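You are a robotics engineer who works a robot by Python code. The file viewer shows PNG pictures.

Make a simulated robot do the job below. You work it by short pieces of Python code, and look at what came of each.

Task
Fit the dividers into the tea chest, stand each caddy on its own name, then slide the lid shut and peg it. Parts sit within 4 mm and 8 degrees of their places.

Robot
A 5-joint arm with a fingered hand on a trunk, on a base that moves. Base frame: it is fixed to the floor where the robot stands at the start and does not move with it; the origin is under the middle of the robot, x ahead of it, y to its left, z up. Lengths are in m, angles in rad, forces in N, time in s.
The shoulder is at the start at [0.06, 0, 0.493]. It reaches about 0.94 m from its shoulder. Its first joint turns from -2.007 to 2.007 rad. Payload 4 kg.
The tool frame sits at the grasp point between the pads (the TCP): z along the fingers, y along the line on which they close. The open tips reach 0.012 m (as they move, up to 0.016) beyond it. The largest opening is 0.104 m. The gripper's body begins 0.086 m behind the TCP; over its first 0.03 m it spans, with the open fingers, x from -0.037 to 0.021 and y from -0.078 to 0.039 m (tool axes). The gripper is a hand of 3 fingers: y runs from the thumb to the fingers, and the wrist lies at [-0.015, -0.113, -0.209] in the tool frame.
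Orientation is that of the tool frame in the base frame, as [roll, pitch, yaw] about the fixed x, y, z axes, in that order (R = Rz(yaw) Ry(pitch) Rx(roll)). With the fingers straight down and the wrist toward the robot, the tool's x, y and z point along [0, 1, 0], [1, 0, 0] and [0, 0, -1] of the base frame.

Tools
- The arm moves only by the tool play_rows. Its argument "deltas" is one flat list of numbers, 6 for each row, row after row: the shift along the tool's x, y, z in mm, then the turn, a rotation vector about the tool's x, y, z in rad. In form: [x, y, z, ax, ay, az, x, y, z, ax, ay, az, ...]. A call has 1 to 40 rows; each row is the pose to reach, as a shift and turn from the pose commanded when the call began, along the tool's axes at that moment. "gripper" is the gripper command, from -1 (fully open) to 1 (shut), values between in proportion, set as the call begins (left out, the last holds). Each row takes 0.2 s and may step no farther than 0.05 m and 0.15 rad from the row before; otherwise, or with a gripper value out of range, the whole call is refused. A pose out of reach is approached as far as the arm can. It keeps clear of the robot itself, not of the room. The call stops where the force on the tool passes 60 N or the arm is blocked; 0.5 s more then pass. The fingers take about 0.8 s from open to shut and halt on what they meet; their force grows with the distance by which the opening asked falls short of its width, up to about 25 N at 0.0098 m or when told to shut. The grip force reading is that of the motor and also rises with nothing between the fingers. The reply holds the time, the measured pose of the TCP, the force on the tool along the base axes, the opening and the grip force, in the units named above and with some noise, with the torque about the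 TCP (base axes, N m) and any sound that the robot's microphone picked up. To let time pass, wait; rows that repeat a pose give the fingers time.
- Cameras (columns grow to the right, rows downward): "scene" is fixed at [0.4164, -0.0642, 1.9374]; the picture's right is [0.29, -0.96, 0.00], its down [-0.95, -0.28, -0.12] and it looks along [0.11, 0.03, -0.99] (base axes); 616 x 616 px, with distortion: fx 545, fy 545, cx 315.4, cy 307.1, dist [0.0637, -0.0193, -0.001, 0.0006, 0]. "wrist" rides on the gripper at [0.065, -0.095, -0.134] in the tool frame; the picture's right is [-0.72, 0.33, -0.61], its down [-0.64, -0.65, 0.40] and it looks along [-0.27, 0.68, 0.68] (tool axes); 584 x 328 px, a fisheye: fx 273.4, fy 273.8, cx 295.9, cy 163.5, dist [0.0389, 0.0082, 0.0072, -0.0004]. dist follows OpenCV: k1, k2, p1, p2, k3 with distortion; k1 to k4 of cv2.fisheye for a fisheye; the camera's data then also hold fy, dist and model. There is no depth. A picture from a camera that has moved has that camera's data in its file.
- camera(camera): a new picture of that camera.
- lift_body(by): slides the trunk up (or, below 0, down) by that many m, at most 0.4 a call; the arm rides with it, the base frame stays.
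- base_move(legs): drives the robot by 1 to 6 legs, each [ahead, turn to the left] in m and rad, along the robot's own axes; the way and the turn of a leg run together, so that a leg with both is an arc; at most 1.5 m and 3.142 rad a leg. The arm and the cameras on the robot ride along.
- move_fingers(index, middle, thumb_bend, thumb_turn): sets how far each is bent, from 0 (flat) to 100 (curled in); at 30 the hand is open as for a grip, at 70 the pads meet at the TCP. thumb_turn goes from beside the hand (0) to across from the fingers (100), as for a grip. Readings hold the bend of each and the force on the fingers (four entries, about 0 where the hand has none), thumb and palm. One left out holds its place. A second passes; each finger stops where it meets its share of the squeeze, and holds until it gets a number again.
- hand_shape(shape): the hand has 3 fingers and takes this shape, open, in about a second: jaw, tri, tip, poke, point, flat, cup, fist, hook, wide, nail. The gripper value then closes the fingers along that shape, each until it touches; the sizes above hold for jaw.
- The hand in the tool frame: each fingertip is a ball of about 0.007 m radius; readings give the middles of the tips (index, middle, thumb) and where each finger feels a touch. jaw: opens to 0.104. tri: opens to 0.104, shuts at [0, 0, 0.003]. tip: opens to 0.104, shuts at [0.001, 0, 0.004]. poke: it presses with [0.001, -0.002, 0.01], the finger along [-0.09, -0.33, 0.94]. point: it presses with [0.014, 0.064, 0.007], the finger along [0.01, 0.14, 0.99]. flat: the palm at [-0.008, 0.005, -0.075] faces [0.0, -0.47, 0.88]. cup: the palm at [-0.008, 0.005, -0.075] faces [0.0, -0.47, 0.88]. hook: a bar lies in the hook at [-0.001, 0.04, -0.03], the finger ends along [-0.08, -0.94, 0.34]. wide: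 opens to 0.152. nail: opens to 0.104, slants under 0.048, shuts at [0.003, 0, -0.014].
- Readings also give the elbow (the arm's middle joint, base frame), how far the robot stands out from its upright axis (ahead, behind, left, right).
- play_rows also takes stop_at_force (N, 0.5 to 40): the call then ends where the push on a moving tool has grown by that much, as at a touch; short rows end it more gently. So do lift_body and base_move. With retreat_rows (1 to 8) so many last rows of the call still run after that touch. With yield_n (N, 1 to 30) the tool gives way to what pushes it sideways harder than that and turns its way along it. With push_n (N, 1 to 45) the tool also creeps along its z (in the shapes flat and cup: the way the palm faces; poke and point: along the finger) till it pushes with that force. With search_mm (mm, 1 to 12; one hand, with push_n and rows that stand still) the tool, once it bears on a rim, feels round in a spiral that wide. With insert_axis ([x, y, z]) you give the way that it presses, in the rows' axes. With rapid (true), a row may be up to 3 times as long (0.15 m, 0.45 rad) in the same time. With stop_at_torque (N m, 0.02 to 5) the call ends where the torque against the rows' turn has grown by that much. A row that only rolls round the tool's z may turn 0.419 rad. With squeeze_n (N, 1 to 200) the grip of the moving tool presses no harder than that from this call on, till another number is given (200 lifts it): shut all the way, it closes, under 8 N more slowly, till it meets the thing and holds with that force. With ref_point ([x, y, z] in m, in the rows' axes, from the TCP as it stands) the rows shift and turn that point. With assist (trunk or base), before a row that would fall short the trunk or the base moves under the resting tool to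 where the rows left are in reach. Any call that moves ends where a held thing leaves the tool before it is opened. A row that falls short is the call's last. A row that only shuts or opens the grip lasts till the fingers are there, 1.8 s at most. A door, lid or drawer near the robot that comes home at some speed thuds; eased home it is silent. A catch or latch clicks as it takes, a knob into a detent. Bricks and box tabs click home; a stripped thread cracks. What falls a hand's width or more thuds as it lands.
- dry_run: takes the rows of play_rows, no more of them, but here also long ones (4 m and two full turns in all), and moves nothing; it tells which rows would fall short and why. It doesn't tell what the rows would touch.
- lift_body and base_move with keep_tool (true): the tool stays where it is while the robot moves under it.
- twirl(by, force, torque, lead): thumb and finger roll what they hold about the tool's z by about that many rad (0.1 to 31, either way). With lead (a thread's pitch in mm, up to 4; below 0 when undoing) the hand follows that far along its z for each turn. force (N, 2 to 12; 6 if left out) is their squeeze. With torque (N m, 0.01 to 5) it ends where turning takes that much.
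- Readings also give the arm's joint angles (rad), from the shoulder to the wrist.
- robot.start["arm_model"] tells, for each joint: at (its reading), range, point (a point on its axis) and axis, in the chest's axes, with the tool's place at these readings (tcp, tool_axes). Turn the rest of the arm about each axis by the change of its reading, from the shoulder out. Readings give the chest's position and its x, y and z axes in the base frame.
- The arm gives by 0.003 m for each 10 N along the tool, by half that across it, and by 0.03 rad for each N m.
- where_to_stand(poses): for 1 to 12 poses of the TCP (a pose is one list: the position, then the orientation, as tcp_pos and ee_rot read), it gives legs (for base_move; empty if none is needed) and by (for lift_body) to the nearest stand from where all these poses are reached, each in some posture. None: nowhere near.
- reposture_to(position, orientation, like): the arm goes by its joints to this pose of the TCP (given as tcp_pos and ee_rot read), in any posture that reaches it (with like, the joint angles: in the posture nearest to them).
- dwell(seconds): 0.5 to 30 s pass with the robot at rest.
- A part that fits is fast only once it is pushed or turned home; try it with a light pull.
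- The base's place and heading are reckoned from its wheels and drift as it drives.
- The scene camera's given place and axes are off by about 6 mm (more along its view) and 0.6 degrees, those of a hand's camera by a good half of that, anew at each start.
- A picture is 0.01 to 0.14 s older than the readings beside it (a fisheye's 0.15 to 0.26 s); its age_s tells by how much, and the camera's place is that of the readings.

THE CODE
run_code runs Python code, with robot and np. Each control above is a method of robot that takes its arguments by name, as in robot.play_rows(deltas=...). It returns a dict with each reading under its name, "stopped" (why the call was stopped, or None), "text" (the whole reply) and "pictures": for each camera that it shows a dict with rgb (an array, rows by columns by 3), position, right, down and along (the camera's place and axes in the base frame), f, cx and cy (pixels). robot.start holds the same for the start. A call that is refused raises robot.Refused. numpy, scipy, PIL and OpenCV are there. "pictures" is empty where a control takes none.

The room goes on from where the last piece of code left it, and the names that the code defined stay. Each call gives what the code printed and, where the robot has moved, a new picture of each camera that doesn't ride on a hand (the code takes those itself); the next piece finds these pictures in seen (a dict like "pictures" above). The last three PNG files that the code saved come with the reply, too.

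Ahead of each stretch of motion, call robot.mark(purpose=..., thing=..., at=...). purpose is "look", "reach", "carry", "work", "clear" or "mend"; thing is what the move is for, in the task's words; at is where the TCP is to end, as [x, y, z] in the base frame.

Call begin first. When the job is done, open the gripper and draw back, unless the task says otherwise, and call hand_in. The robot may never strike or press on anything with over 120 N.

Request:
begin()

```text
The code runs in /workdir/runs/start0.
clock: 0.0
tcp_pos: [0.1875, -0.2535, 1.021]
ee_rot: [2.645, -0.047, 0.384]
wrist_force: [0.8, -0.2, 0.3]
torque: [0.01, 0.0, -0.01]
grip_width: 0.1037
finger_force: 0.0
shape: jaw
bend: [30.0, 30.0, 30.0, 97.0]
finger forces: [0.0, 0.0, 0.1, 0.0, 0.0, 0.1]
fingertips: [[0.0062, 0.0575, 0.003], [-0.011, 0.0586, 0.0044], [0.0002, -0.0589, 0.0025]]
joint angles: [1.166, -0.311, 0.0, 0.853, 0.0, 1.454, 0.051]
elbow: [0.0327, 0.0604, 0.8294]
trunk travel left (down, up): [-0.006, 0.984]
robot x, y, heading: [-0.0015, -0.0011, -0.003]
stands out: [0.286, 0.286, 0.326, 0.326]
chest position: [0.0002, 0.0001, 0.4941]
chest axes: [[1.0, 0.0, 0.0], [0.0, 1.0, -0.0001], [0.0, 0.0001, 1.0]]
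at 0 s; pictures: scene
```

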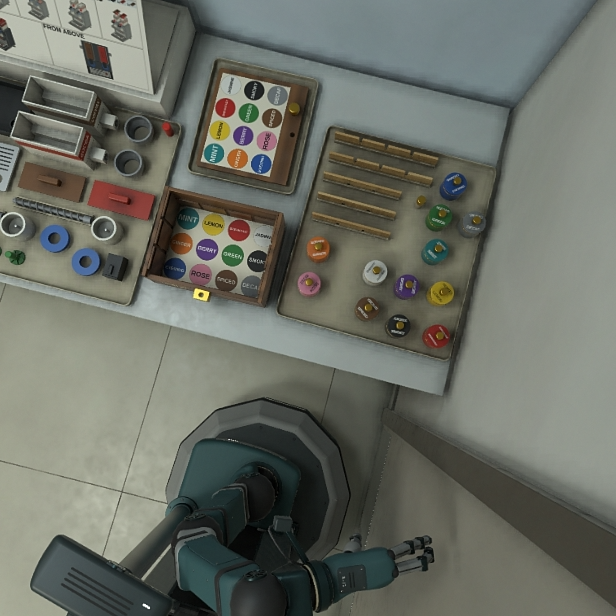

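```python
import json
from PIL import Image
s=robot.start
for k,v in s.items():
    if k!='pictures': print(k, v)
for k,v in s['pictures'].items():
    print(k,{a:b for a,b in v.items() if a!='rgb'})
im=Image.fromarray(s['pictures']['scene']['rgb'])
im.crop((130,40,510,400)).resize((1520,1440),Image.LANCZOS).save('a.png')
r=robot.camera(camera='wrist')
print(r['text'])
print({a:b for a,b in r['pictures']['wrist'].items() if a!='rgb'})
Image.fromarray(r['pictures']['wrist']['rgb']).save('w.png')
```

```text
stopped None
text clock: 0.0
tcp_pos: [0.1875, -0.2535, 1.021]
ee_rot: [2.645, -0.047, 0.384]
wrist_force: [0.8, -0.2, 0.3]
torque: [0.01, 0.0, -0.01]
grip_width: 0.1037
finger_force: 0.0
shape: jaw
bend: [30.0, 30.0, 30.0, 97.0]
finger forces: [0.0, 0.0, 0.1, 0.0, 0.0, 0.1]
fingertips: [[0.0062, 0.0575, 0.003], [-0.011, 0.0586, 0.0044], [0.0002, -0.0589, 0.0025]]
joint angles: [1.166, -0.311, 0.0, 0.853, 0.0, 1.454, 0.051]
elbow: [0.0327, 0.0604, 0.8294]
trunk travel left (down, up): [-0.006, 0.984]
robot x, y, heading: [-0.0015, -0.0011, -0.003]
stands out: [0.286, 0.286, 0.326, 0.326]
chest position: [0.0002, 0.0001, 0.4941]
chest axes: [[1.0, 0.0, 0.0], [0.0, 1.0, -0.0001], [0.0, 0.0001, 1.0]]
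clock 0.0
tcp_pos [0.1875, -0.2535, 1.021]
ee_rot [2.645, -0.047, 0.384]
wrist_force [0.8, -0.2, 0.3]
torque [0.01, 0.0, -0.01]
grip_width 0.1037
finger_force 0.0
shape jaw
bend [30.0, 30.0, 30.0, 97.0]
finger forces [0.0, 0.0, 0.1, 0.0, 0.0, 0.1]
fingertips [[0.0062, 0.0575, 0.003], [-0.011, 0.0586, 0.0044], [0.0002, -0.0589, 0.0025]]
joint angles [1.166, -0.311, 0.0, 0.853, 0.0, 1.454, 0.051]
elbow [0.0327, 0.0604, 0.8294]
trunk travel left (down, up) [-0.006, 0.984]
robot x, y, heading [-0.0015, -0.0011, -0.003]
stands out [0.286, 0.286, 0.326, 0.326]
chest position [0.0002, 0.0001, 0.4941]
chest axes [[1.0, 0.0, 0.0], [0.0, 1.0, -0.0001], [0.0, 0.0001, 1.0]]
arm_model {'at': [1.16658, -0.30997, 0.0, 0.85399, 0.0, 1.45316, 0.05009], 'range': [[-1.95477, 1.95477], [-0.31416, 2.70526], [0.0, 0.0], [0.03491, 2.56563], [0.0, 0.0], [-2.00713, 2.00713], [-3.00197, 3.00197]], 'point': [[0.06, 0.0, -0.0999], [0.06, 0.0, 0.0001], [0.0478, 0.0285, 0.097], [0.0333, 0.0624, 0.3347], [0.0438, 0.0378, 0.4511], [0.0929, -0.077, 0.6574], [0.118, -0.1356, 0.6285]], 'axis': [[0.0, 0.0001, -1.0], [0.9194, 0.3933, 0.0], [0.0, 0.0, 0.0], [0.9194, 0.3933, 0.0], [0.0, 0.0, 0.0], [0.9194, 0.3933, 0.0], [0.3581, -0.8371, -0.4137]], 'slides': [False, False, False, False, False, False, False], 'tcp': [0.1871, -0.2543, 0.5287], 'tool_axes': [[0.9264, 0.3737, 0.0457], [0.3084, -0.8229, 0.4772], [0.2159, -0.428, -0.8776]]}
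scene {'position': array([ 0.4164, -0.0642,  1.9374]), 'right': array([ 0.2867, -0.958 ,  0.    ]), 'down': array([-0.9513, -0.2847, -0.1185]), 'along': array([ 0.1136,  0.034 , -0.993 ]), 'f': 545.0, 'cx': 315.4, 'cy': 307.1, 'fy': 545.0, 'dist': array([ 0.0637, -0.0193, -0.001 ,  0.0006,  0.    ]), 'model': 'radial', 'age_s': 0.11}
wrist {'position': array([ 0.1887, -0.0947,  1.0978]), 'right': array([-0.6974, -0.2759,  0.6615]), 'down': array([-0.7083,  0.1246, -0.6948]), 'along': array([ 0.1093, -0.9531, -0.2823]), 'f': 273.4, 'cx': 295.9, 'cy': 163.5, 'fy': 273.8, 'dist': array([ 0.0389,  0.0082,  0.0072, -0.0004]), 'model': 'fisheye', 'age_s': 0.2}
taken
{'position': array([ 0.1887, -0.0947,  1.0978]), 'right': array([-0.6974, -0.2759,  0.6615]), 'down': array([-0.7083,  0.1246, -0.6948]), 'along': array([ 0.1093, -0.9531, -0.2823]), 'f': 273.4, 'cx': 295.9, 'cy': 163.5, 'fy': 273.8, 'dist': array([ 0.0389,  0.0082,  0.0072, -0.0004]), 'model': 'fisheye', 'age_s': 0.2}
at 0 s; pictures: a.png, w.png
```

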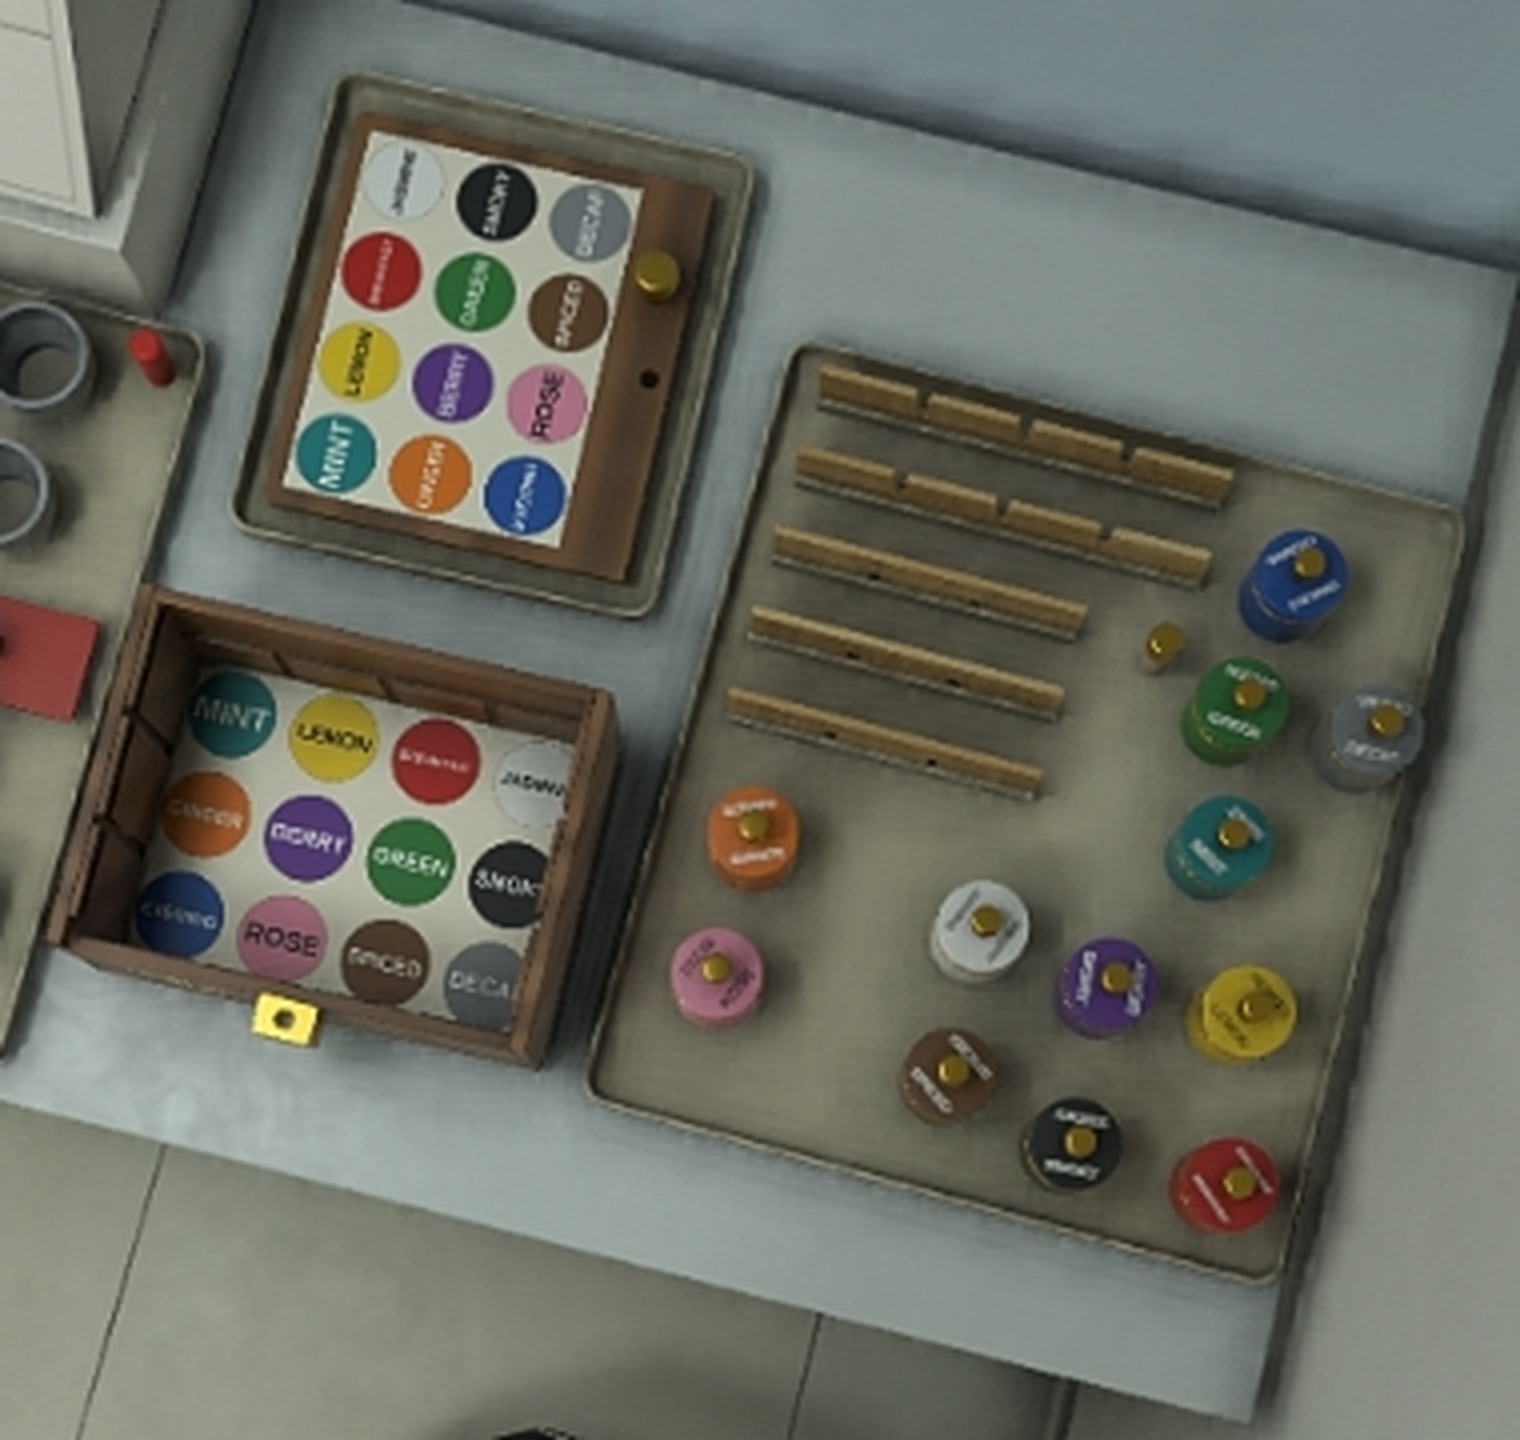

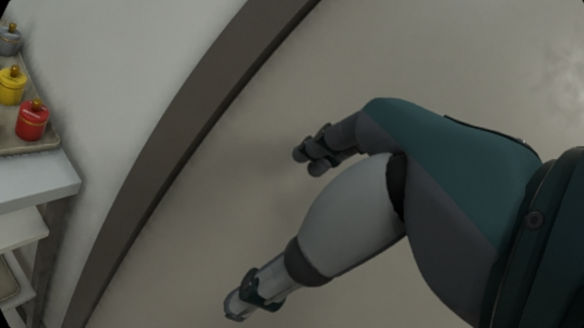

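```python
import time, cv2
from scipy.spatial.transform import Rotation as Rot
def grab(cam,n=1):
    ims=[];P=[]
    for i in range(n):
        r=robot.camera(camera=cam); p=r['pictures'][cam]; ims.append(p['rgb'].astype(np.float32)); P.append(p)
    q=dict(P[-1]); q['rgb']=np.mean(ims,0)
    for k in ['position','right','down','along']: q[k]=np.mean([np.array(a[k]) for a in P],0)
    return q
t=time.time()
S0=grab('scene',12); print(time.time()-t)
W0=grab('wrist',6)
def show(p,box,sc,name,gamma=1.0,grid=0):
    im=np.clip(p['rgb'] if isinstance(p,dict) else p,0,255)
    if gamma!=1: im=255*(im/255)**gamma
    x0,y0,x1,y1=box
    c=im[y0:y1,x0:x1].astype(np.float32)
    c=cv2.resize(c,None,fx=sc,fy=sc,interpolation=cv2.INTER_CUBIC)
    c=np.ascontiguousarray(np.clip(c,0,255).astype(np.uint8))
    if grid:
        for x in range((x0//grid+1)*grid,x1,grid):
            X=int((x-x0+.5)*sc); cv2.line(c,(X,0),(X,8),(255,255,0),1); cv2.putText(c,str(x),(X-12,20),0,0.4,(255,255,0),1)
        for y in range((y0//grid+1)*grid,y1,grid):
            Y=int((y-y0+.5)*sc); cv2.line(c,(0,Y),(8,Y),(255,255,0),1); cv2.putText(c,str(y),(10,Y+4),0,0.4,(255,255,0),1)
    if name: Image.fromarray(c).save(name)
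    return c
show(S0,(135,175,295,315),9,'a.png',0.7,10)
show(S0,(295,115,455,255),9,'b.png',0.7,10)
show(S0,(180,50,330,200),9,'c.png',0.7,10)
print(S0['position'],S0['right'],S0['down'],S0['along'])
print([m for m in dir(robot) if not m.startswith('_')])
```

```text
9.65880012512207
[ 0.4164 -0.0642  1.9374] [ 0.2867 -0.958   0.    ] [-0.9513 -0.2847 -0.1185] [ 0.1136  0.034  -0.993 ]
['Refused', 'start']
at 0 s; pictures: a.png, b.png, c.png
```

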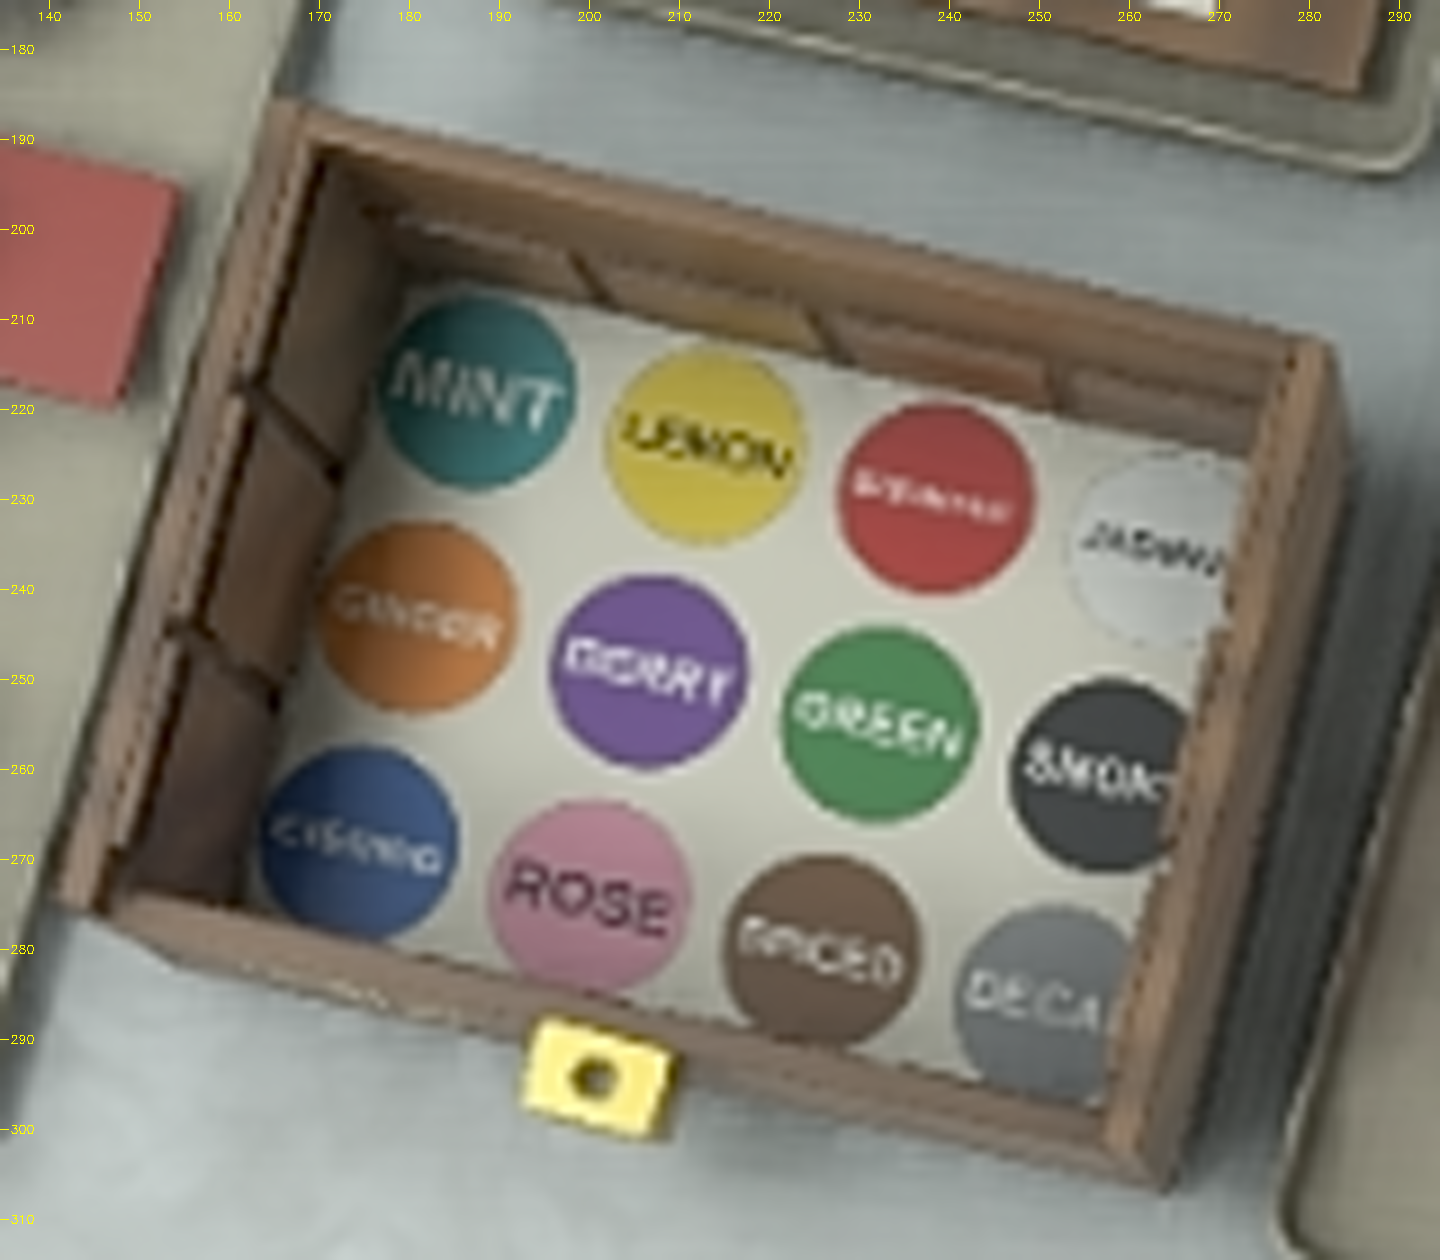

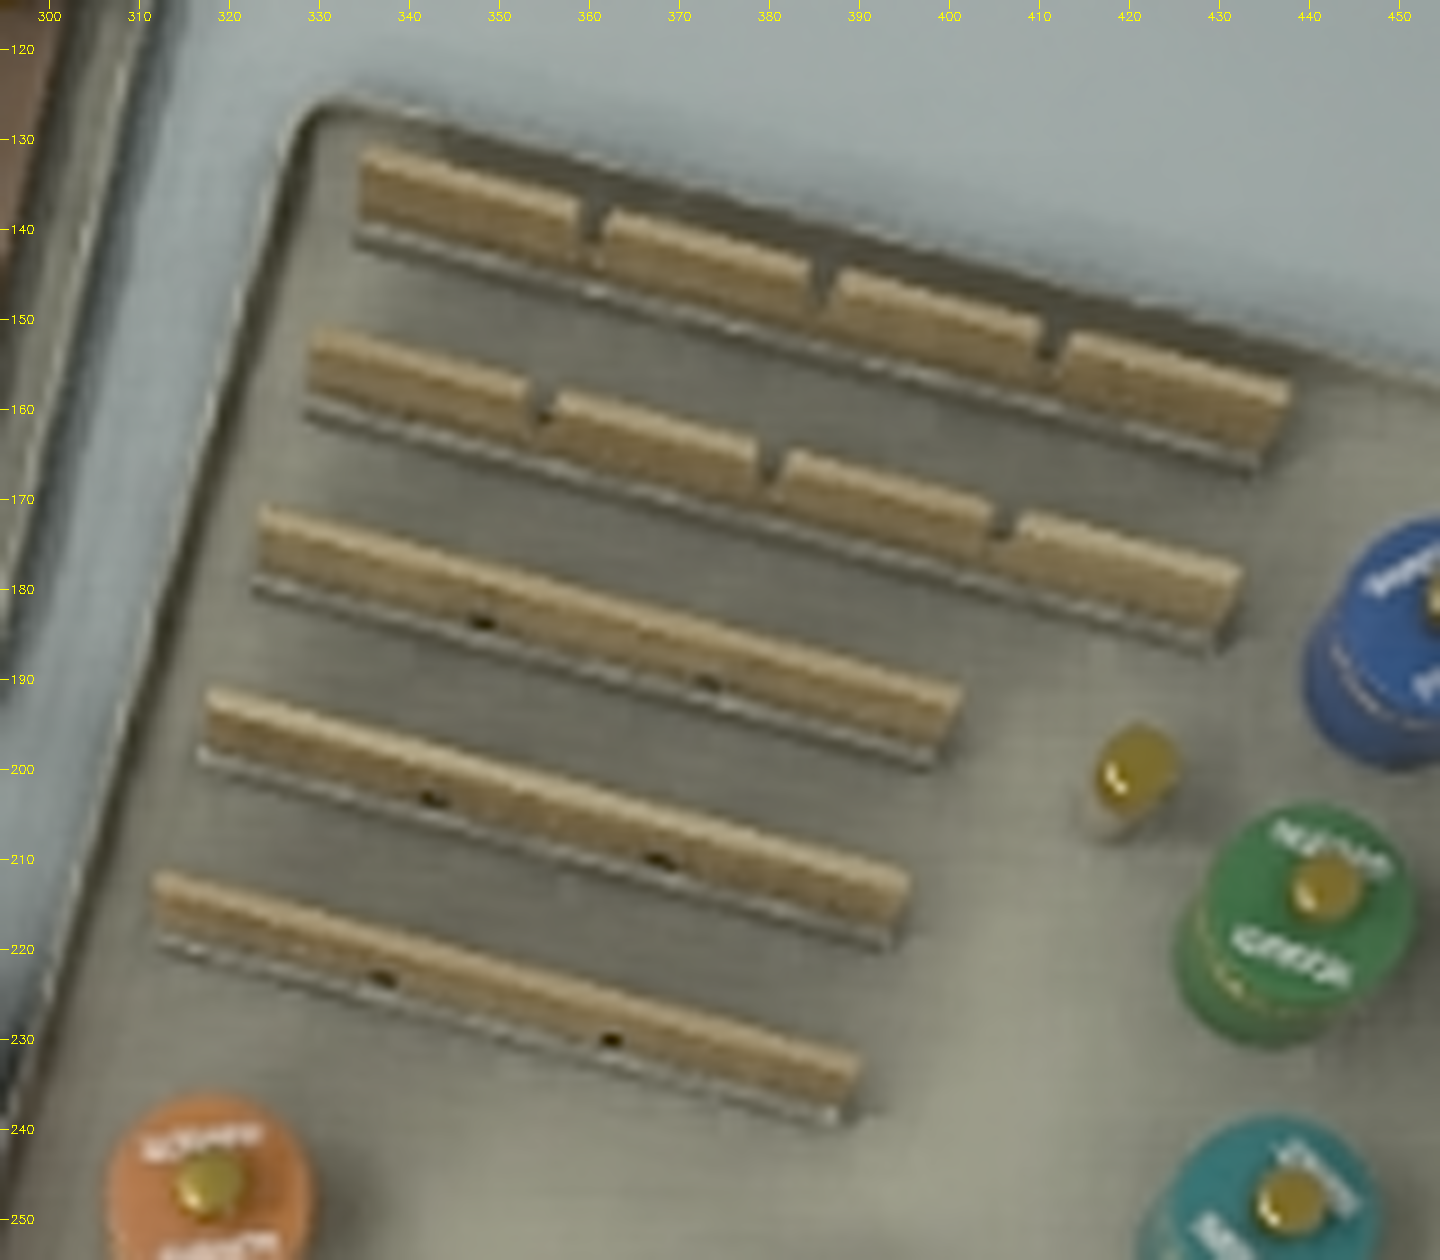

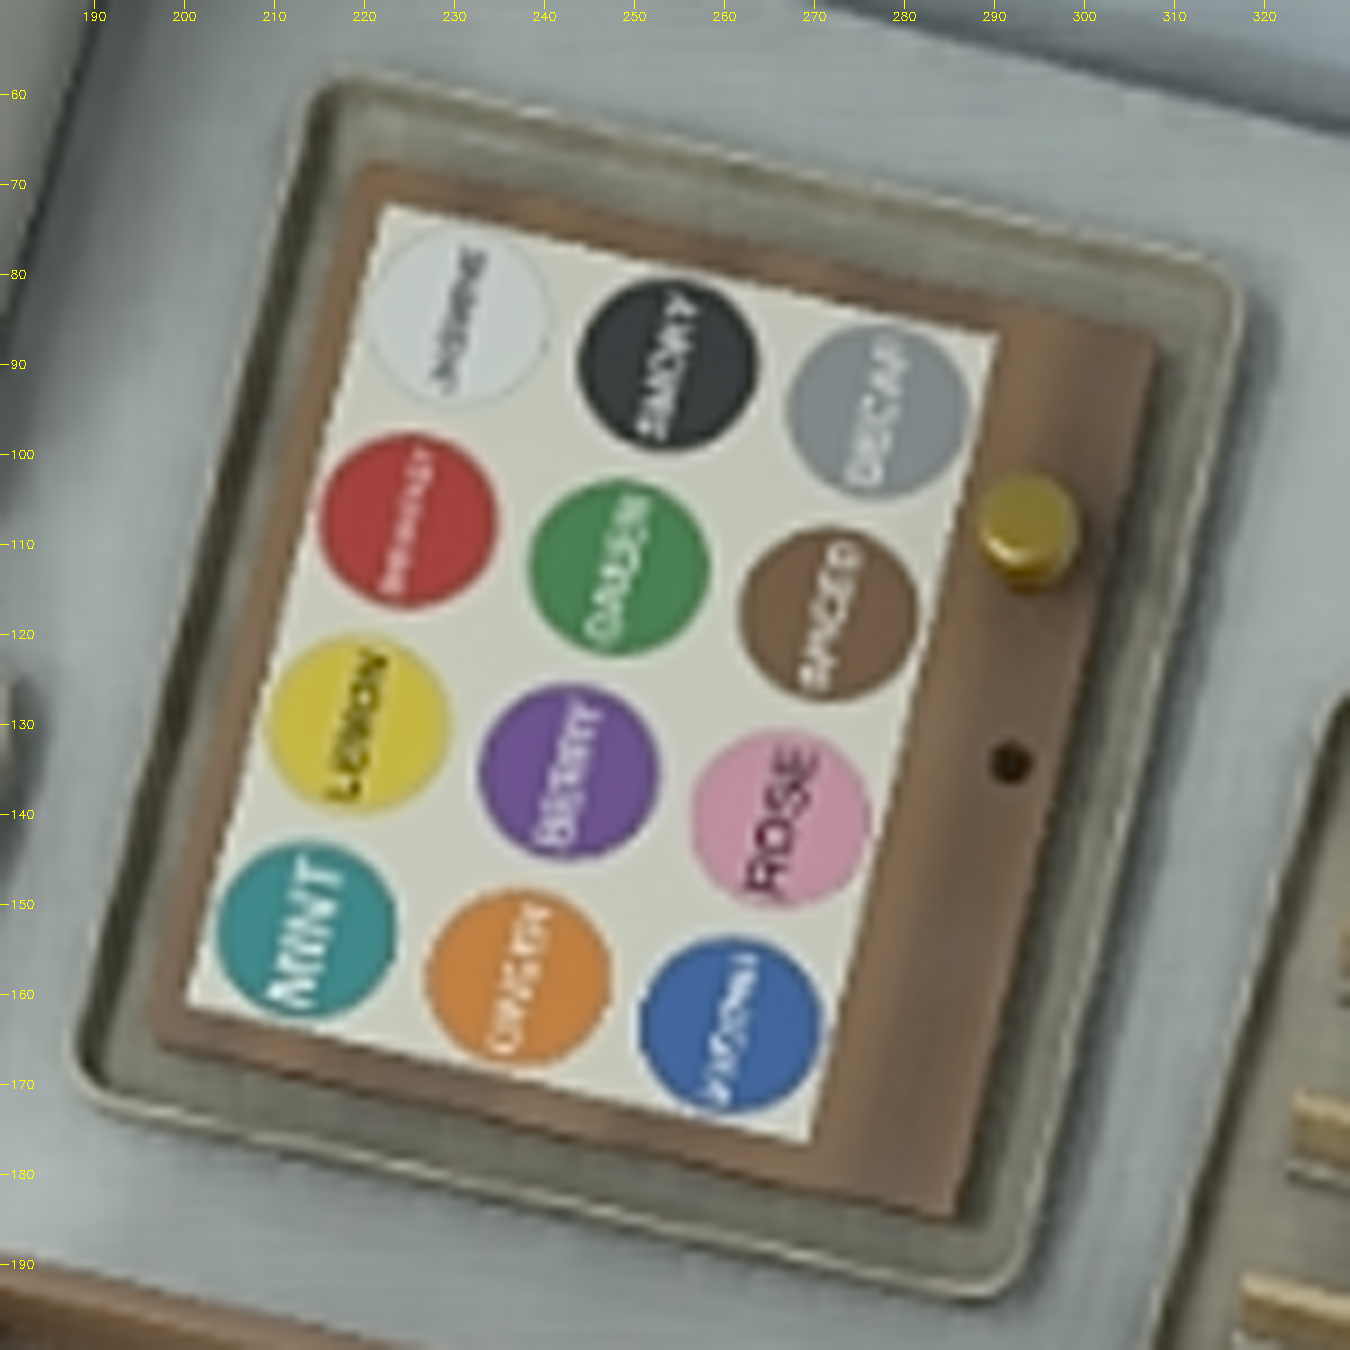

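```python
def camR(p):
    R=np.array([p['right'],p['down'],p['along']]).T
    u,_,vt=np.linalg.svd(R); return u@vt
def Kof(p): return np.array([[p['f'],0,p['cx']],[0,p['fy'],p['cy']],[0,0,1.]])
def ray(p,uv):
    uv=np.array(uv,float).reshape(-1,1,2)
    if p['model']=='fisheye':
        x=(uv[:,0,0]-p['cx'])/p['f']; y=(uv[:,0,1]-p['cy'])/p['fy']; rd=np.hypot(x,y); th=rd.copy(); k=p['dist']
        for i in range(20): th=rd/(1+k[0]*th**2+k[1]*th**4+k[2]*th**6+k[3]*th**8)
        s=np.sin(th)/np.maximum(rd,1e-12); d=np.c_[x*s,y*s,np.cos(th)]
    else:
        n=cv2.undistortPoints(uv,Kof(p),np.array(p['dist'])).reshape(-1,2); d=np.c_[n,np.ones(len(n))]
    d=d@camR(p).T; return d/np.linalg.norm(d,axis=1,keepdims=True)
def proj(p,X):
    X=np.array(X,float).reshape(-1,3); c=(X-p['position'])@camR(p)
    if p['model']=='fisheye':
        r=np.hypot(c[:,0],c[:,1]); th=np.arctan2(r,c[:,2]); k=p['dist']
        td=th*(1+k[0]*th**2+k[1]*th**4+k[2]*th**6+k[3]*th**8); s=td/np.maximum(r,1e-12)
        return np.c_[p['cx']+p['f']*c[:,0]*s,p['cy']+p['fy']*c[:,1]*s]
    k1,k2,p1,p2,k3=p['dist']; x=c[:,0]/c[:,2]; y=c[:,1]/c[:,2]; r2=x*x+y*y; f=1+k1*r2+k2*r2**2+k3*r2**3
    return np.c_[p['cx']+p['f']*(x*f+2*p1*x*y+p2*(r2+2*x*x)),p['cy']+p['fy']*(y*f+p1*(r2+2*y*y)+2*p2*x*y)]
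def onz(p,uv,z):
    d=ray(p,uv); t=(z-p['position'][2])/d[:,2]; return p['position']+d*t[:,None]
def tri(obs):
    A=np.zeros((3,3));b=np.zeros(3)
    for p,uv in obs:
        d=ray(p,uv)[0]; M=np.eye(3)-np.outer(d,d); A+=M;b+=M@p['position']
    X=np.linalg.solve(A,b); return X,[np.round(proj(p,X)[0]-np.array(uv),1) for p,uv in obs]
np.set_printoptions(precision=4,suppress=True,linewidth=160)
show(S0,(350,250,480,400),9,'a.png',0.7,10)
show(W0,(0,0,120,220),7,'b.png',0.7,10)
show(S0,(0,0,616,616),2,'c.png',0.7,50)
```

```text
at 0 s; pictures: a.png, b.png, c.png
```

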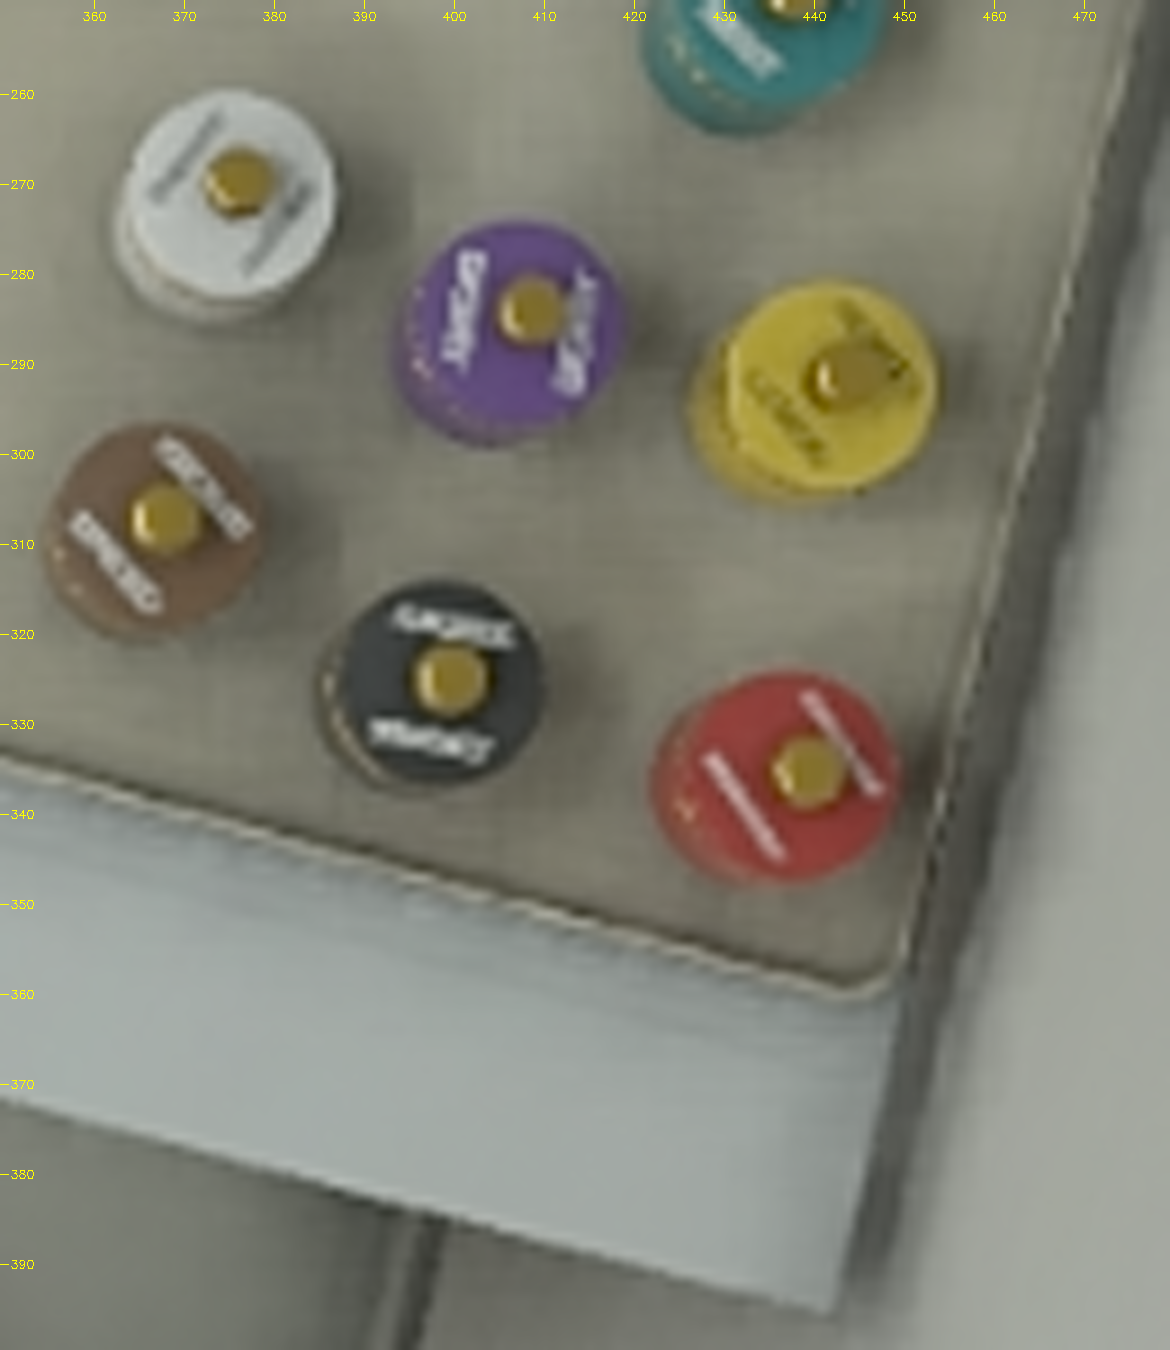

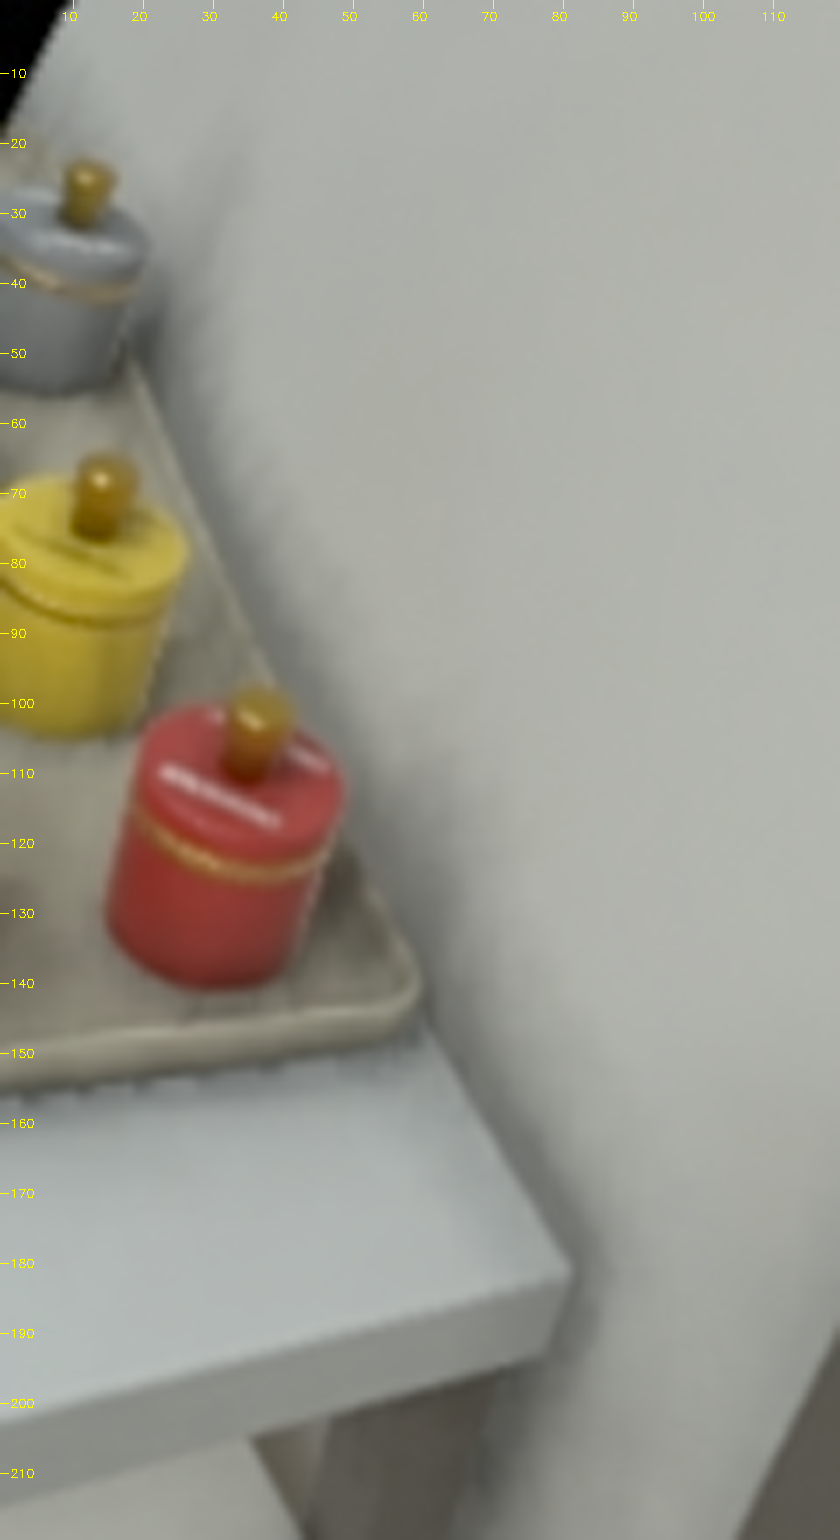

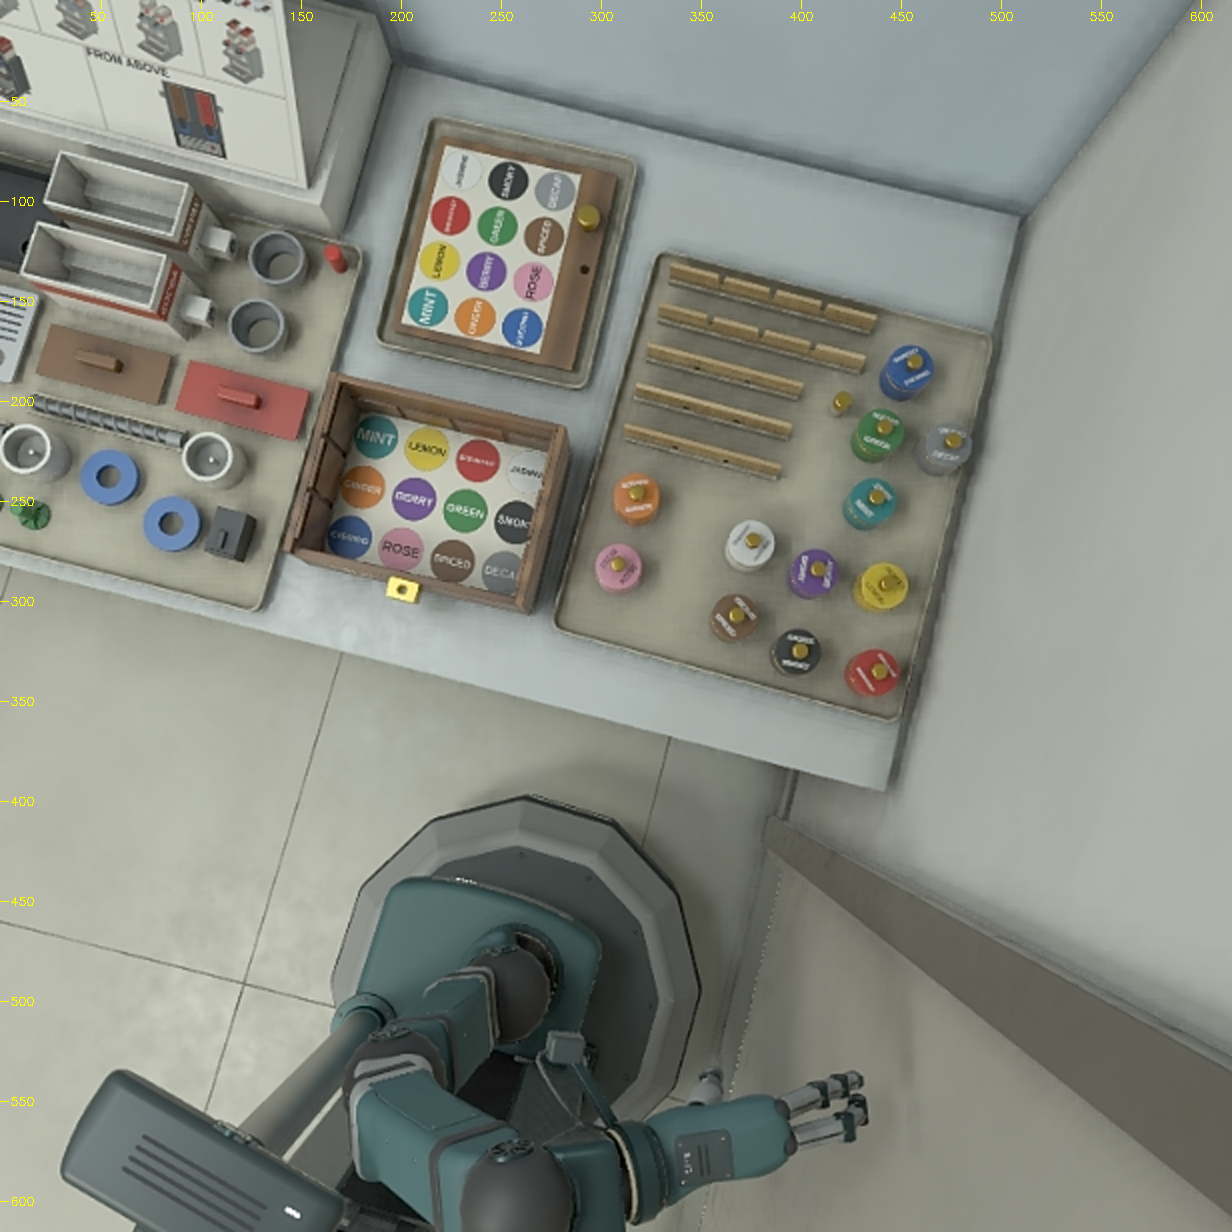

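```python
for n,a,b in [('red',(439.5,335.3),(37.2,101.5)),('yel',(443.5,291.3),(14.8,68)),('grey',(476.3,220.3),(12.3,24.6)),('corner',(442.5,395.5),(81.2,181))]:
    print(n,tri([(S0,a),(W0,b)]))
for zt in [0.75,0.8]:
  print('z',zt)
  for n,uv in dict(tc=(442.5,395.5),tl=(0,282),tb=(510,108),tb2=(200,33),mint=(187.8,218.3),eve=(174.3,268.2),red=(238.5,230),spiced=(226,280.3),lidA=(197,165.5),lidB=(285.5,185),lidC=(308,86.5),lidD=(220,67.5),L1a=(334,141),L1b=(434,166.5),S3a=(311,218.5),S3b=(388,238.5)).items():
    print(n,onz(S0,uv,zt)[0])
print('floor',onz(S0,[(385,409),(365,490),(350,600),(398,385),(349,495),(265,398),(166,490)],0))
```

```text
red (array([ 0.5618, -0.2851,  0.8186]), [array([-0.4, -0.3]), array([0.6, 0.1])])
yel (array([ 0.6519, -0.2688,  0.819 ]), [array([-0.5, -0.3]), array([0.7, 0.1])])
grey (array([ 0.8151, -0.2938,  0.8215]), [array([-0.6, -0.3]), array([0.7, 0.1])])
corner (array([ 0.4479, -0.3385,  0.7493]), [array([-0.3, -0.3]), array([0.5, 0.1])])
z 0.75
tc [ 0.4474 -0.339   0.75  ]
tl [0.4083 0.647  0.75  ]
tb [ 1.1112 -0.3144  0.75  ]
tb2 [1.082  0.4113 0.75  ]
mint [0.6614 0.3057 0.75  ]
eve [0.5457 0.2991 0.75  ]
red [0.6686 0.19   0.75  ]
spiced [0.5527 0.1822 0.75  ]
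lidA [0.7828 0.3233 0.75  ]
lidB [0.7975 0.12   0.75  ]
lidC [1.0325 0.1379 0.75  ]
lidD [1.0172 0.3431 0.75  ]
L1a [0.9266 0.0447 0.75  ]
L1b [ 0.9331 -0.1875  0.75  ]
S3a [0.7402 0.043  0.75  ]
S3b [ 0.7455 -0.1341  0.75  ]
z 0.8
tc [ 0.4461 -0.3275  0.8   ]
tl [0.4086 0.617  0.8   ]
tb [ 1.0819 -0.3039  0.8   ]
tb2 [1.054  0.3913 0.8   ]
mint [0.6511 0.2901 0.8   ]
eve [0.5402 0.2838 0.8   ]
red [0.658  0.1793 0.8   ]
spiced [0.5469 0.1718 0.8   ]
lidA [0.7674 0.307  0.8   ]
lidB [0.7814 0.1122 0.8   ]
lidC [1.0065 0.1294 0.8   ]
lidD [0.9919 0.3259 0.8   ]
L1a [0.9051 0.0401 0.8   ]
L1b [ 0.9113 -0.1823  0.8   ]
S3a [0.7266 0.0385 0.8   ]
S3b [ 0.7316 -0.1311  0.8   ]
floor [[ 0.3642 -0.3334  0.    ]
 [ 0.0829 -0.3409  0.    ]
 [-0.2667 -0.3881  0.    ]
 [ 0.4571 -0.3547  0.    ]
 [ 0.0513 -0.2931  0.    ]
 [ 0.28    0.0793  0.    ]
 [-0.11    0.3101 -0.    ]]
at 0 s; pictures: none, as the robot has not moved
```

```python
AM=robot.start['arm_model']
q0=np.array(AM['at']); PT=np.array(AM['point']); AX=np.array(AM['axis']); TCP0=np.array(AM['tcp']); R0=np.array(AM['tool_axes']).T
print('roll axis in tool',R0.T@AX[6], 'wrist in tool',R0.T@(PT[5]-TCP0))
print('links',np.linalg.norm(PT[3]-PT[1]),np.linalg.norm(PT[5]-PT[3]))
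show(W0,(0,0,584,328),2.6,'a.png',0.55,50)
show(S0,(250,480,450,616),7,'b.png',0.6,10)
show(W0,(0,160,140,328),7,'c.png',0.5,10)
```

```text
roll axis in tool [0.     0.6019 0.7987] wrist in tool [-0.0151 -0.1135 -0.2092]
links 0.34141442558860924 0.35653865148115427
at 0 s; pictures: a.png, b.png, c.png
```

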